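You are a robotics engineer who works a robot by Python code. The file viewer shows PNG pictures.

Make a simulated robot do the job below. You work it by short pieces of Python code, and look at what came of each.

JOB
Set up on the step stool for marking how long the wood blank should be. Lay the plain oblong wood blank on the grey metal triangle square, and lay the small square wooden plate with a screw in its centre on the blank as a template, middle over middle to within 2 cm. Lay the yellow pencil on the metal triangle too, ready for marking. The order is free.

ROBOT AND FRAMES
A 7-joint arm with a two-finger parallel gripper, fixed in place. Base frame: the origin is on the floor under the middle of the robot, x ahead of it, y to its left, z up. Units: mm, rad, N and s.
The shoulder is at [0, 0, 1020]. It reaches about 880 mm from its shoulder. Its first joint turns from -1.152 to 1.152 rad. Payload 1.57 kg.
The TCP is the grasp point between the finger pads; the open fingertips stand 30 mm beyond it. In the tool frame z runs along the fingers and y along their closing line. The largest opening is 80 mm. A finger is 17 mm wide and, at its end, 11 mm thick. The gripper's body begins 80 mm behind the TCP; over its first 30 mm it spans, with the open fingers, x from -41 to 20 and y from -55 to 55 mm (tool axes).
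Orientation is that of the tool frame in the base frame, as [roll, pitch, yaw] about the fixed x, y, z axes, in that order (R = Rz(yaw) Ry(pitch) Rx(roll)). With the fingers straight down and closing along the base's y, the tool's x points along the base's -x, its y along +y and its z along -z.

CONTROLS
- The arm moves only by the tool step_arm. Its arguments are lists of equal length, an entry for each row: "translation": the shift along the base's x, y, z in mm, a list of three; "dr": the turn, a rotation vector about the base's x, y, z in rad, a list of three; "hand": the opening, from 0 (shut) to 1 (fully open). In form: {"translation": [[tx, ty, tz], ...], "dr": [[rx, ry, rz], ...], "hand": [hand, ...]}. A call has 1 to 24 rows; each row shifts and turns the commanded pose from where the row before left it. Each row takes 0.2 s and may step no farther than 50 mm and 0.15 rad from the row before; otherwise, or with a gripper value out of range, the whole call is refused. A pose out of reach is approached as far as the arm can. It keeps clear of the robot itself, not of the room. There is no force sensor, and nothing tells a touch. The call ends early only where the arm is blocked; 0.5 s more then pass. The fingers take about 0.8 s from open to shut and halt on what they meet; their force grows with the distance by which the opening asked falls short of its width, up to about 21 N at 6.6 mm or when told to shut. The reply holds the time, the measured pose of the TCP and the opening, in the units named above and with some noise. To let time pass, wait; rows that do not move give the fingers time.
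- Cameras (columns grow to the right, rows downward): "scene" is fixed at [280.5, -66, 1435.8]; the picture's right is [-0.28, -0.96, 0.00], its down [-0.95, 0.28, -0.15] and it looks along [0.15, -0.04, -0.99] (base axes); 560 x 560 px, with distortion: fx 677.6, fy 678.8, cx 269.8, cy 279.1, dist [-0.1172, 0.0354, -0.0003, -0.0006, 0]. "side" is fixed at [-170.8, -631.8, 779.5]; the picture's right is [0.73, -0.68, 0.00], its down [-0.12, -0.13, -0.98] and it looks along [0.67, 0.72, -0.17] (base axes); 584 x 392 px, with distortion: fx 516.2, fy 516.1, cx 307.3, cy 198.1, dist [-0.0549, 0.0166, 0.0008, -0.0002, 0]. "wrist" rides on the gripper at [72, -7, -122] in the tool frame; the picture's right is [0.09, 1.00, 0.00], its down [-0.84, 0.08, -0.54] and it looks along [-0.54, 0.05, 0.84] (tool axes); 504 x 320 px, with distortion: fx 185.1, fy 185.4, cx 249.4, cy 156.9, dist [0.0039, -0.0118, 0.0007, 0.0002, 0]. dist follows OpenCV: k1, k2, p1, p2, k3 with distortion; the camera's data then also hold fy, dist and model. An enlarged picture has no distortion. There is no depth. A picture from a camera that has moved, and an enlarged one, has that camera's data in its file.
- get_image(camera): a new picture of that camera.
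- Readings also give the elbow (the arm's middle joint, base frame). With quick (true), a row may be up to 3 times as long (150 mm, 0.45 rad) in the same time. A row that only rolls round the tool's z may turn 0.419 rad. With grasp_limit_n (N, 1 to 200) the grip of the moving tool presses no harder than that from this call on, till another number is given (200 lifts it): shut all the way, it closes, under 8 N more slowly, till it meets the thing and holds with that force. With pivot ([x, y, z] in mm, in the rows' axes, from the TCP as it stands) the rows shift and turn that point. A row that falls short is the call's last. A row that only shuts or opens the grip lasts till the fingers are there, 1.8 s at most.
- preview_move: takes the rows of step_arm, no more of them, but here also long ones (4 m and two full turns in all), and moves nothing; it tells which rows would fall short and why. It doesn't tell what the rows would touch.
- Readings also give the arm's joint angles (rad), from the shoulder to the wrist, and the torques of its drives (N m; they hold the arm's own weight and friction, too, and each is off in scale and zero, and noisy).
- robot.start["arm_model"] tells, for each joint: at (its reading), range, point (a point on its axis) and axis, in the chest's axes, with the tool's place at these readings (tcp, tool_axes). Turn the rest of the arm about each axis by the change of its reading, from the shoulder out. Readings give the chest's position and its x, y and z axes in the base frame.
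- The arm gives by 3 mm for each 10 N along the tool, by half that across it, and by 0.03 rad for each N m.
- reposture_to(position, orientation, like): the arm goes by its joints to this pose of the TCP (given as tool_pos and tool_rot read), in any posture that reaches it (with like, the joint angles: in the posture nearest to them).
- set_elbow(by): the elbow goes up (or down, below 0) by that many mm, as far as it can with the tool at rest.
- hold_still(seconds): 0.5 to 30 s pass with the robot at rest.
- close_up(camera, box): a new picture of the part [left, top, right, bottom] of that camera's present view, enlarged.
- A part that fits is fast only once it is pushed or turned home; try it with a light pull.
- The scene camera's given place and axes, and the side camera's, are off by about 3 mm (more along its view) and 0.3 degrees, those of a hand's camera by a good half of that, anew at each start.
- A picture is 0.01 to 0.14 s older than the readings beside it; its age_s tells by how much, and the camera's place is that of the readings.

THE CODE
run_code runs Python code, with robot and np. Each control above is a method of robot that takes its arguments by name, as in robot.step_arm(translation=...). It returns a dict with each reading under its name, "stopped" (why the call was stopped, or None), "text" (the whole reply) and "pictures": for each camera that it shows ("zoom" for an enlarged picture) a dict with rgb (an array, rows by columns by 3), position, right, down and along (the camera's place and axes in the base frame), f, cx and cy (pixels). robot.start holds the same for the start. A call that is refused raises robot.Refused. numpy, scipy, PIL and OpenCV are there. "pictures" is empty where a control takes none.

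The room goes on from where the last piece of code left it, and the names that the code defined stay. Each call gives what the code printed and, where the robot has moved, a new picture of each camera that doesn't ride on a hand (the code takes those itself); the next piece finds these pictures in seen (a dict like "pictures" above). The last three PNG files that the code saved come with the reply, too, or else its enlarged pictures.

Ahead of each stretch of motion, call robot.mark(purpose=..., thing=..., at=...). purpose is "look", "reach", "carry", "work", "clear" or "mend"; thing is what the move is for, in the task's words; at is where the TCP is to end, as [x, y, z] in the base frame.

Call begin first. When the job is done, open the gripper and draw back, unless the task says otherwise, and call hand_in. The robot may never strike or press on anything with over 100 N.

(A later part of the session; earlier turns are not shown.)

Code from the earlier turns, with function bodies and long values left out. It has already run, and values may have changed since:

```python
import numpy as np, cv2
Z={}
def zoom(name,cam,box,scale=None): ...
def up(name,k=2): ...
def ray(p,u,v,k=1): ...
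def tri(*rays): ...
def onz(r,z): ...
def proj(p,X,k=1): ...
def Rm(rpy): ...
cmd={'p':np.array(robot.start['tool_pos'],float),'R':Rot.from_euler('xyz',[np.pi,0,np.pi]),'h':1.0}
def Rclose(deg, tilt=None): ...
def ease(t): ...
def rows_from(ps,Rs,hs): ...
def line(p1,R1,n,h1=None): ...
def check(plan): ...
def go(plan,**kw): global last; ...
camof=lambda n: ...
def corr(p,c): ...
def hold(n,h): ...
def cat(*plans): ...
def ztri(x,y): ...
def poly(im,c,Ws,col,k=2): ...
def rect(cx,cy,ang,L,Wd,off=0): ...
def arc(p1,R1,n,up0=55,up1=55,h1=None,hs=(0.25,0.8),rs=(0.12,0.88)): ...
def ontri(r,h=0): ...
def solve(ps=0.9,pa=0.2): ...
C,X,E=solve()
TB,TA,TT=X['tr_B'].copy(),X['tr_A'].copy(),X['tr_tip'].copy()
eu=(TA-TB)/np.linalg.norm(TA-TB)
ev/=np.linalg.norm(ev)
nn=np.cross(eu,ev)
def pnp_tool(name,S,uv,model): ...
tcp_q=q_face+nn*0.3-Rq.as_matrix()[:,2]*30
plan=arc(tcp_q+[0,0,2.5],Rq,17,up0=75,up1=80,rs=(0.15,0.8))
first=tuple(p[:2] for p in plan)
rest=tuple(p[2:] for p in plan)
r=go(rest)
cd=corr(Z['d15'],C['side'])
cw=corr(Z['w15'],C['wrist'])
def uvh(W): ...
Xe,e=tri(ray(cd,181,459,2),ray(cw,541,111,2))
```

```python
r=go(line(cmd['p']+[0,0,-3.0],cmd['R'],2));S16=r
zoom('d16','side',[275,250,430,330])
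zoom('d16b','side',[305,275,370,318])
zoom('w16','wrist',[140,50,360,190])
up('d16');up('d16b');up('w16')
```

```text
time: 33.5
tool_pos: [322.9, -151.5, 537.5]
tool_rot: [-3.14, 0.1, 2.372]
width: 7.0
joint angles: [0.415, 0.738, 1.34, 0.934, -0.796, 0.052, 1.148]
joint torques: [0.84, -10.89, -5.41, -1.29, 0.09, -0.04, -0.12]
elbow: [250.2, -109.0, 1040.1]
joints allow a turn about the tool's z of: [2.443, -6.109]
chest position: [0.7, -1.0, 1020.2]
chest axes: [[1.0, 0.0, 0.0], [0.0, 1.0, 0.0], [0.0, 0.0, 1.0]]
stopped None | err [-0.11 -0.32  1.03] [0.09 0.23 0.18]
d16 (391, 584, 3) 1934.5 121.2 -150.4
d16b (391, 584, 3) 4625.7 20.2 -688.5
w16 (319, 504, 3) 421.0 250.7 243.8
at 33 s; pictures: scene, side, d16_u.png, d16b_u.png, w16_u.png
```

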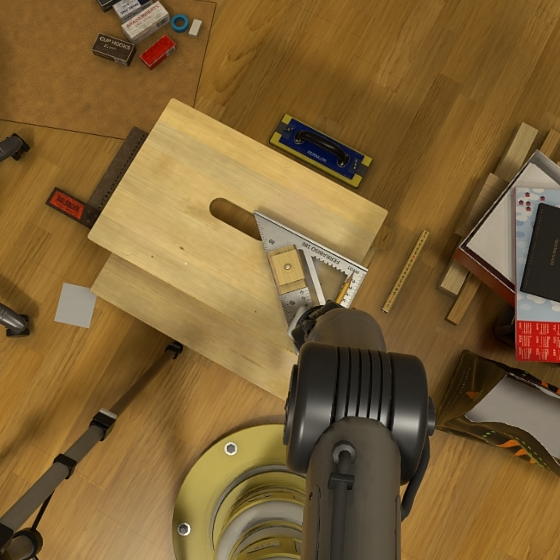

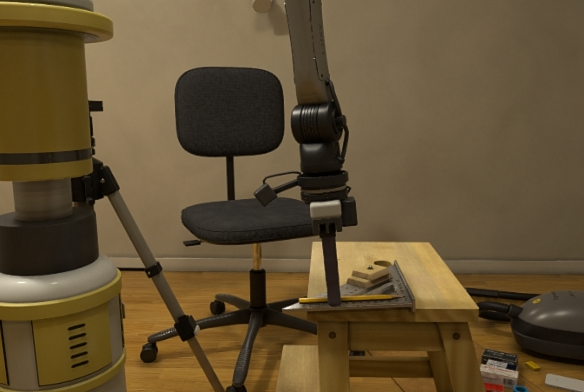

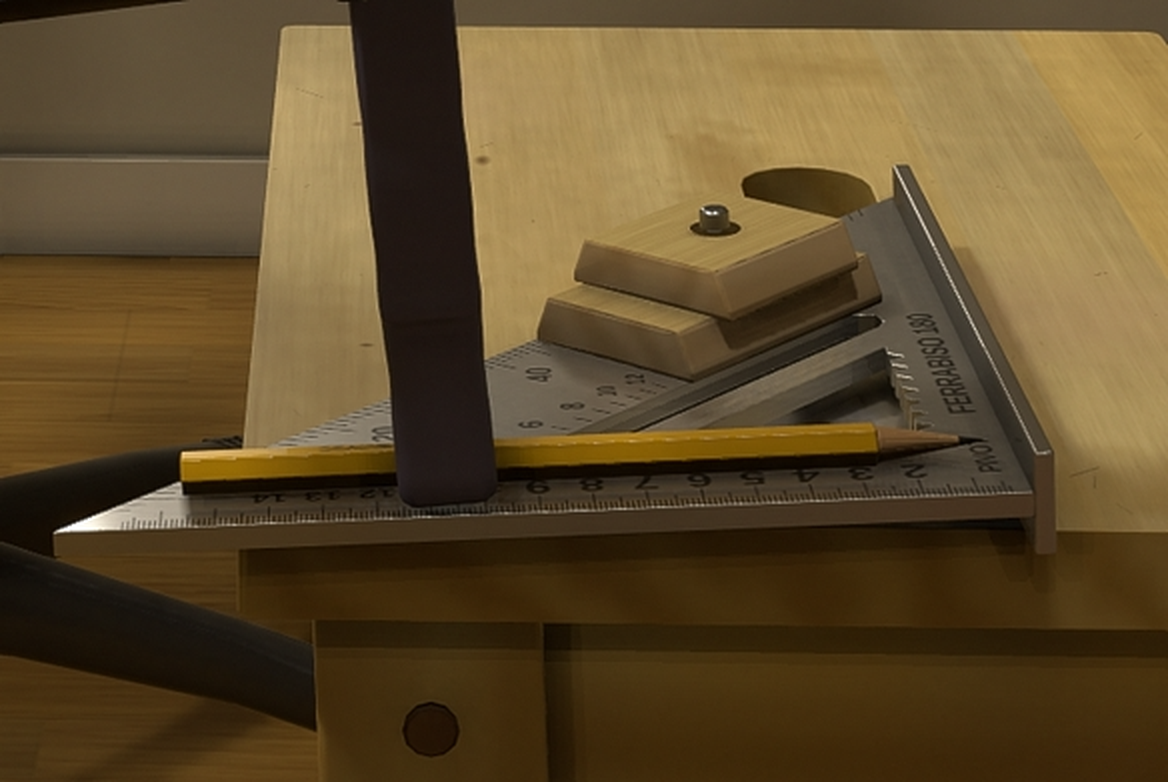

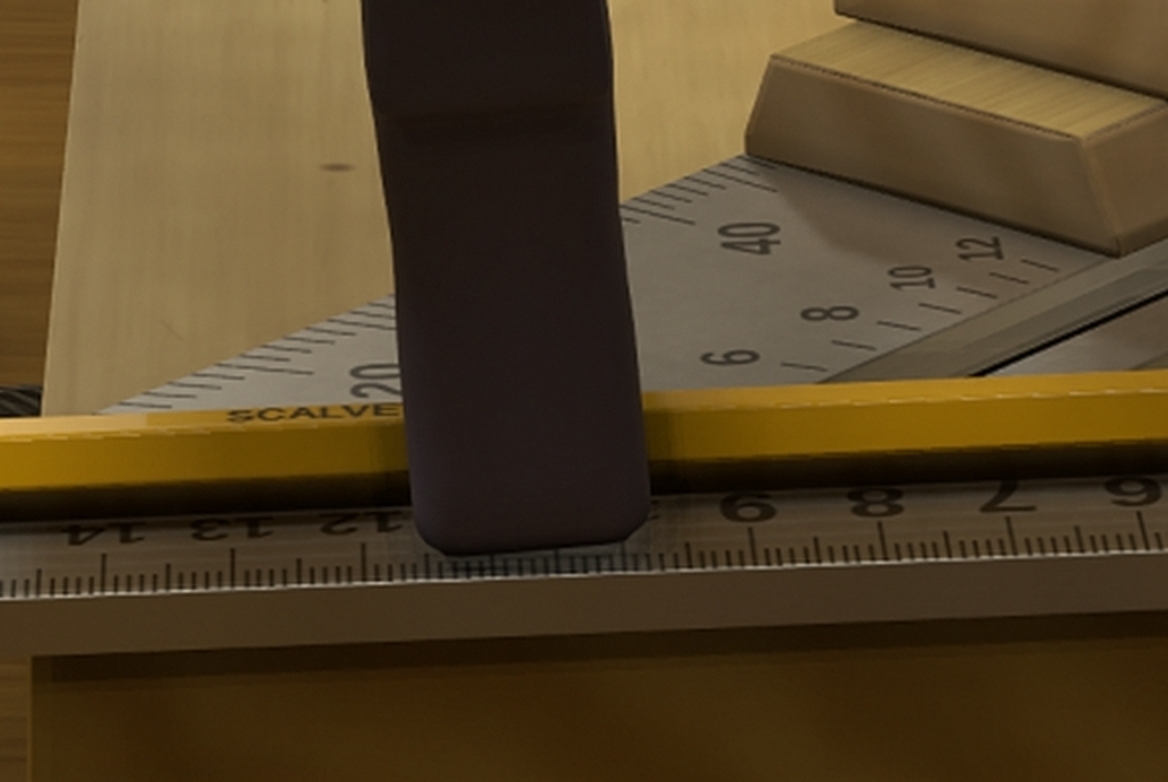

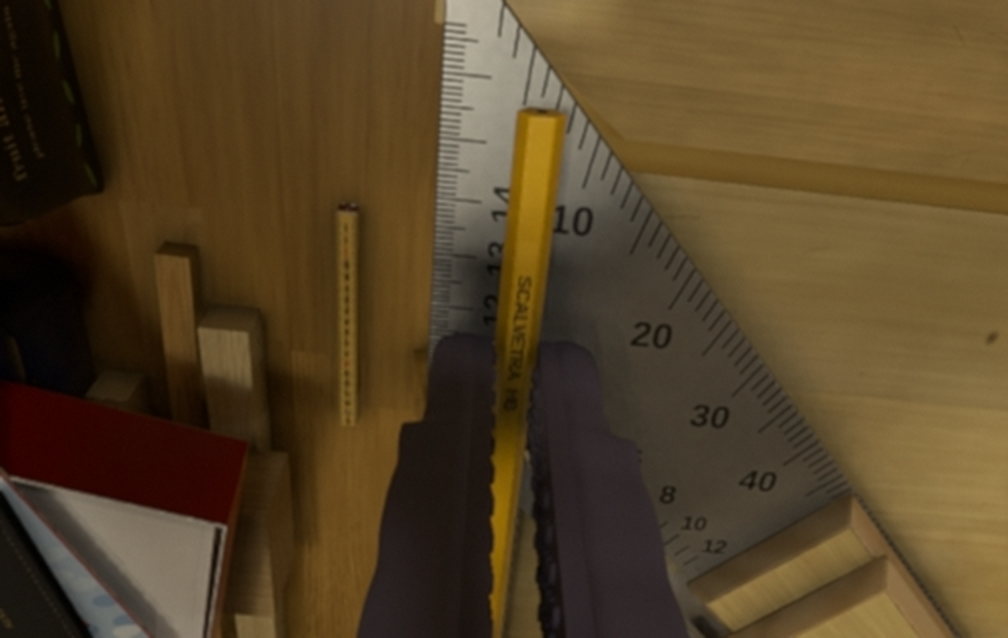

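```python
robot.mark(purpose='clear',thing='yellow pencil',at=(cmd['p']+[0,0,130]).round(1).tolist())
r=go(hold(1,0.3));S17=r
zoom('d17','side',[275,250,430,330])
zoom('w17','wrist',[140,50,360,190])
up('d17');up('w17')
```

```text
time: 34.0
tool_pos: [322.5, -151.3, 537.5]
tool_rot: [3.14, 0.106, 2.37]
width: 24.1
joint angles: [0.417, 0.723, 1.374, 0.909, -0.801, 0.049, 1.154]
joint torques: [0.52, -10.23, -5.45, -1.48, 0.02, 0.0, -0.06]
elbow: [244.7, -107.8, 1040.1]
joints allow a turn about the tool's z of: [2.443, -6.109]
chest position: [0.7, -1.0, 1020.2]
chest axes: [[1.0, 0.0, 0.0], [0.0, 1.0, 0.0], [0.0, 0.0, 1.0]]
stopped None | err [-0.51 -0.12  1.03] [-0.02 -0.15  0.08]
d17 (391, 584, 3) 1934.5 121.2 -150.4
w17 (319, 504, 3) 421.0 250.7 243.8
at 34 s; pictures: scene, side, w17.png, d17_u.png, w17_u.png
```

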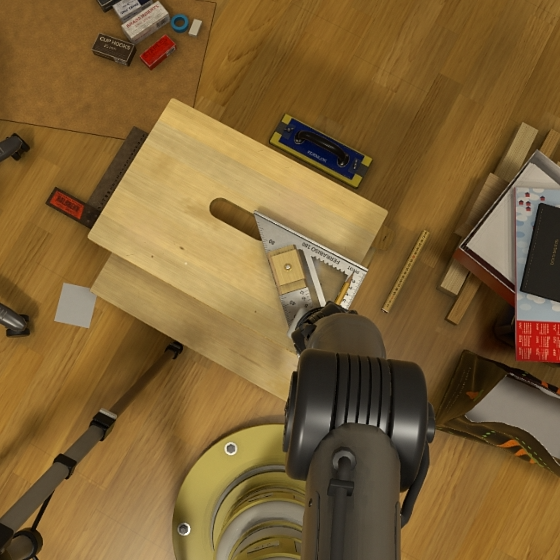

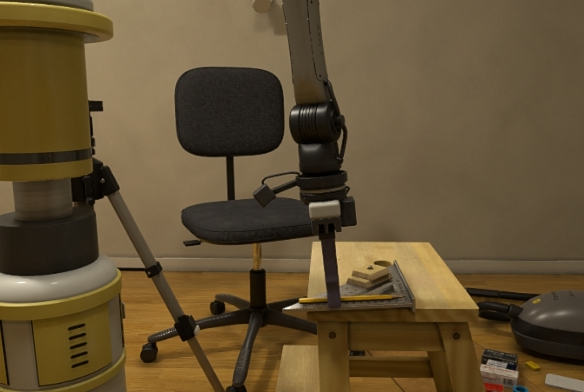

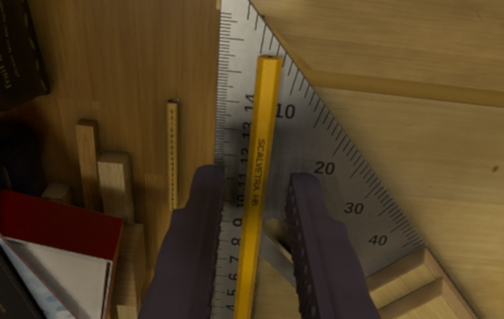

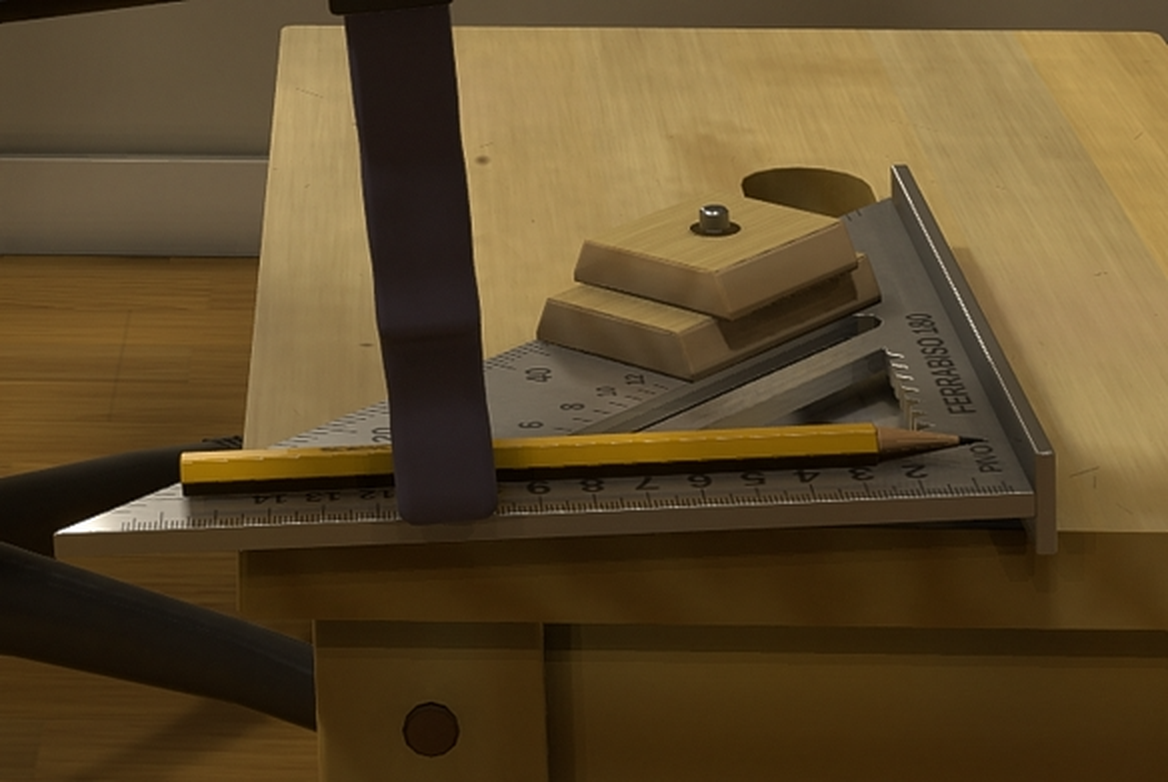

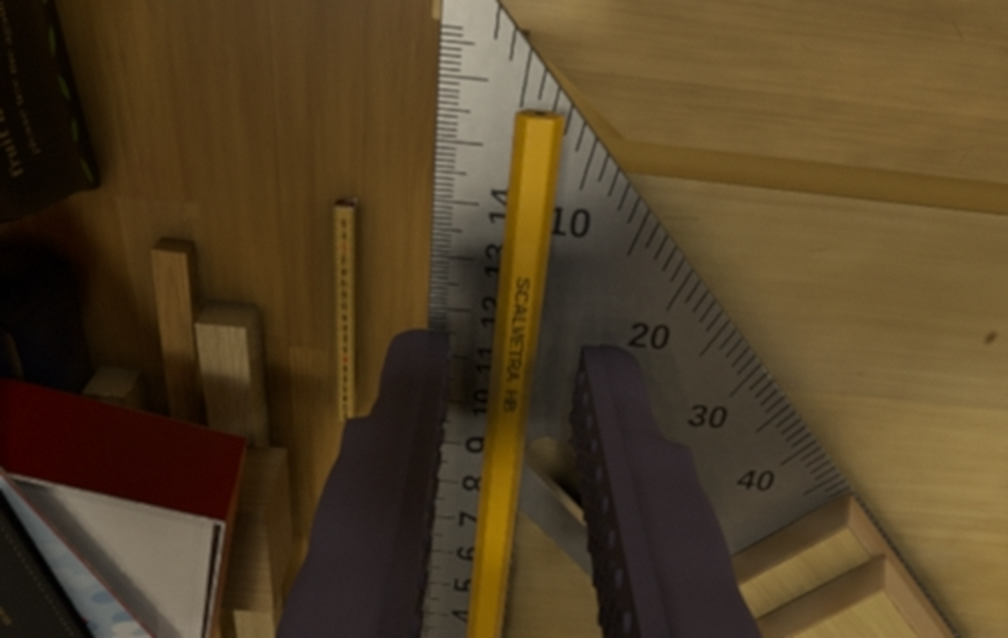

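```python
ps,Rs,H=line(cmd['p']+[0,0,130],cmd['R'],8)
H=[0.3,0.3,0.3,0.55,0.8,1,1,1]
pv=robot.preview_move(**rows_from(ps,Rs,H))['text'];print(pv)
assert 'every row' in pv
r=go((ps,Rs,H));S18=r
zoom('d18','side',[275,250,430,330])
zoom('s18','scene',[245,205,375,335])
zoom('w18','wrist',[170,50,340,158])
up('d18');up('s18');up('w18')
```

```text
every row is in reach
time: 36.0
tool_pos: [324.1, -152.6, 668.1]
tool_rot: [3.141, 0.106, 2.372]
width: 79.8
joint angles: [0.415, 0.45, 1.045, 1.503, -0.7, 0.056, 1.051]
joint torques: [0.6, -9.79, -7.01, -1.1, 0.1, -0.01, -0.08]
elbow: [244.0, -107.2, 1170.1]
joints allow a turn about the tool's z of: [2.443, -6.109]
chest position: [0.7, -1.0, 1020.2]
chest axes: [[1.0, 0.0, 0.0], [0.0, 1.0, 0.0], [0.0, 0.0, 1.0]]
stopped None | err [ 1.09 -1.42  1.63] [-0.06 -0.11  0.19]
d18 (391, 584, 3) 1934.5 121.2 -150.4
s18 (560, 560, 3) 2907.1 106.5 319.1
w18 (319, 504, 3) 545.8 235.3 315.5
at 36 s; pictures: scene, side, d18_u.png, s18_u.png, w18_u.png
```

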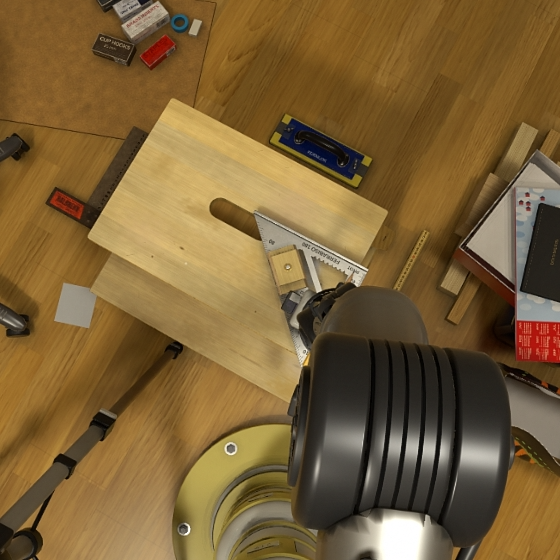

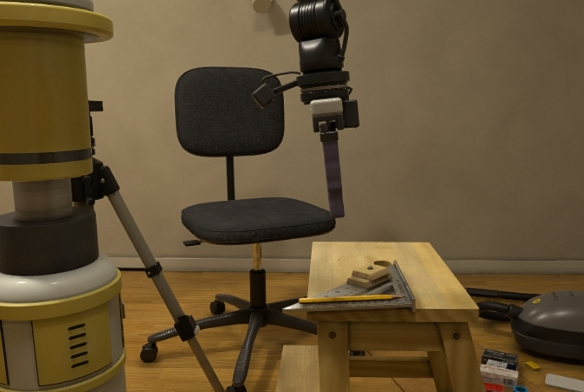

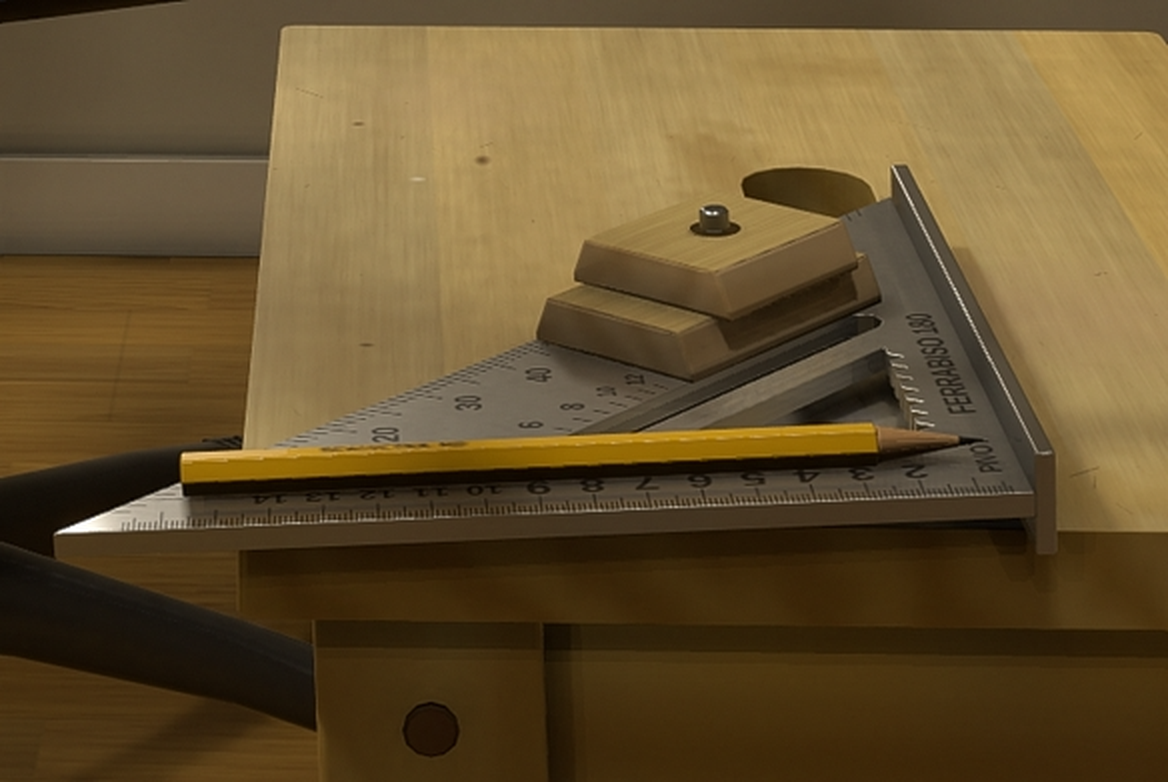

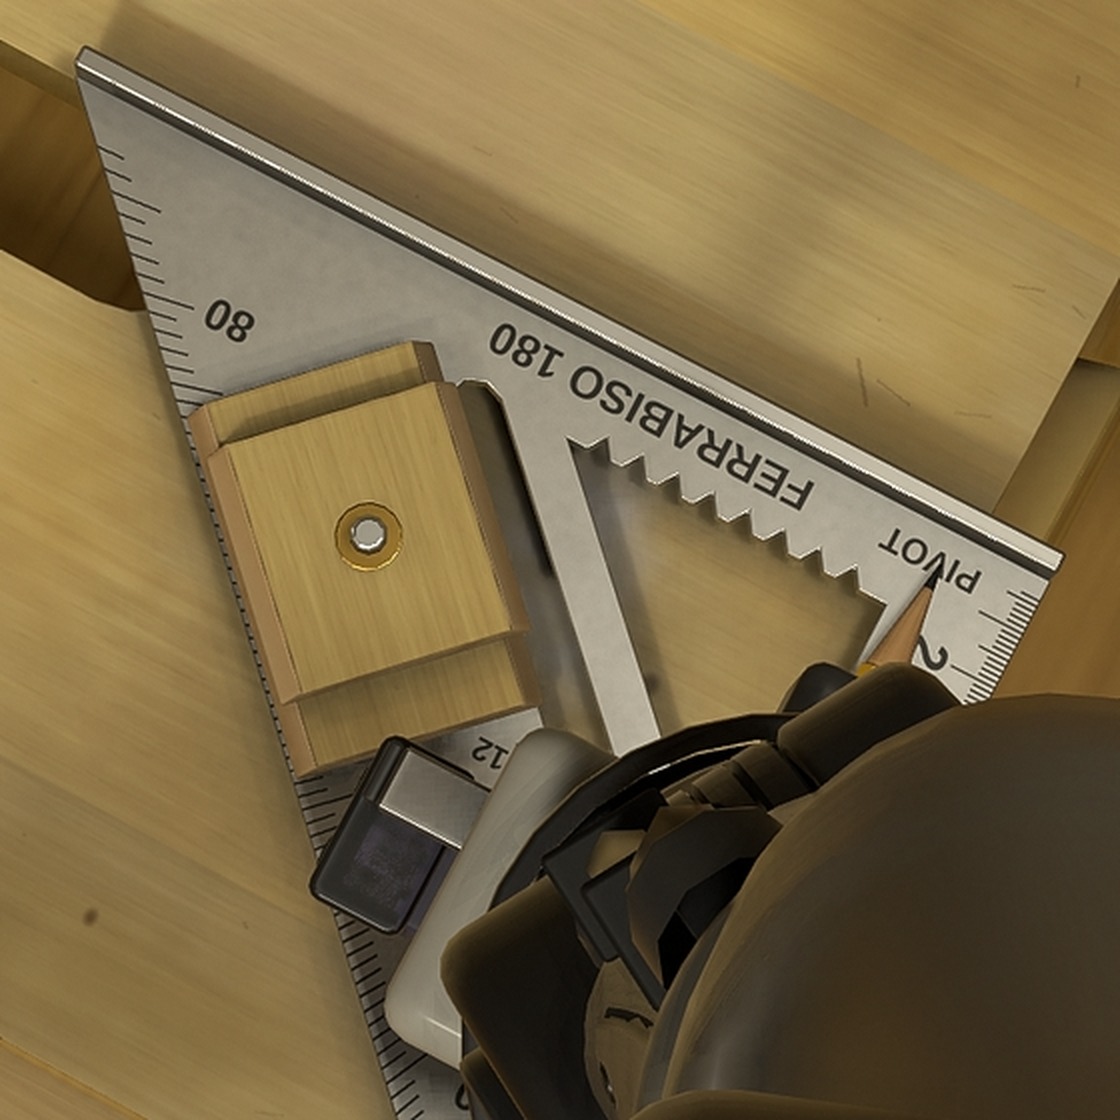

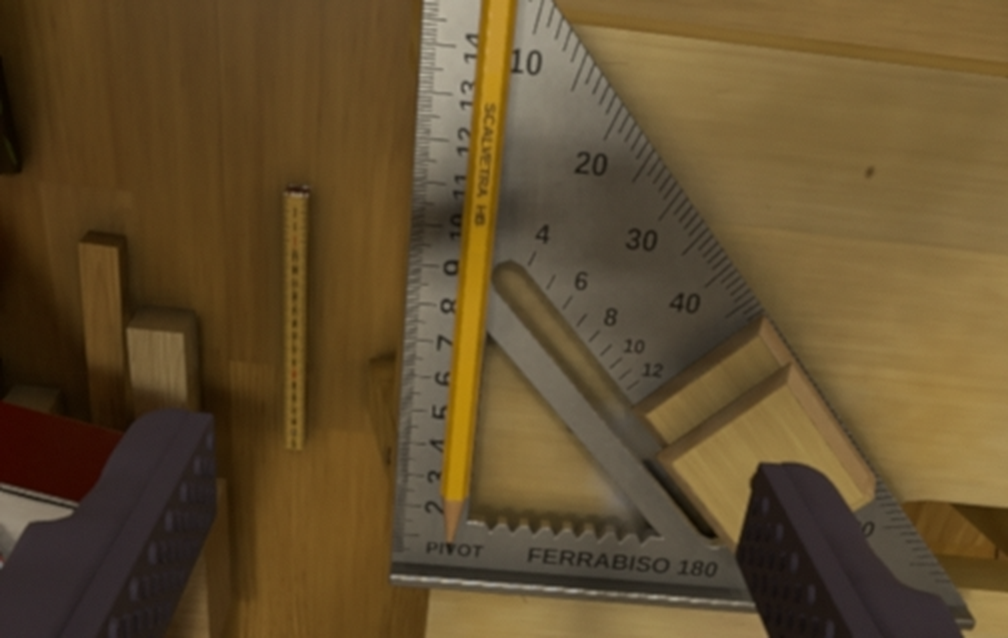

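```python
cs=corr(Z['s18'],C['scene'])
pc_=ontri(ray(cs,368,536,2),18.8)
bc=(ontri(ray(cs,205,404,2),9.4)+ontri(ray(cs,524,705,2),9.4))/2
print('plate',pc_,'blank',bc,'offset',np.linalg.norm((pc_-bc)[:2]))
print('lip corners now',onz(ray(cs,84,46,2),519.9),onz(ray(cs,1065,555,2),520.1),'before',X['tr_lipA'],X['tr_lipB'])
```

```text
plate [ 426.18 -134.58  528.72] blank [ 425.07 -133.84  519.24] offset 1.3346032315807772
lip corners now [ 518.13 -113.43  519.9 ] [ 393.74 -241.98  520.1 ] before [ 517.96 -113.95  519.91] [ 393.23 -241.79  520.13]
at 36 s; pictures: none, as the robot has not moved
```

Request:
hand_in()

```text
Handed in.
```

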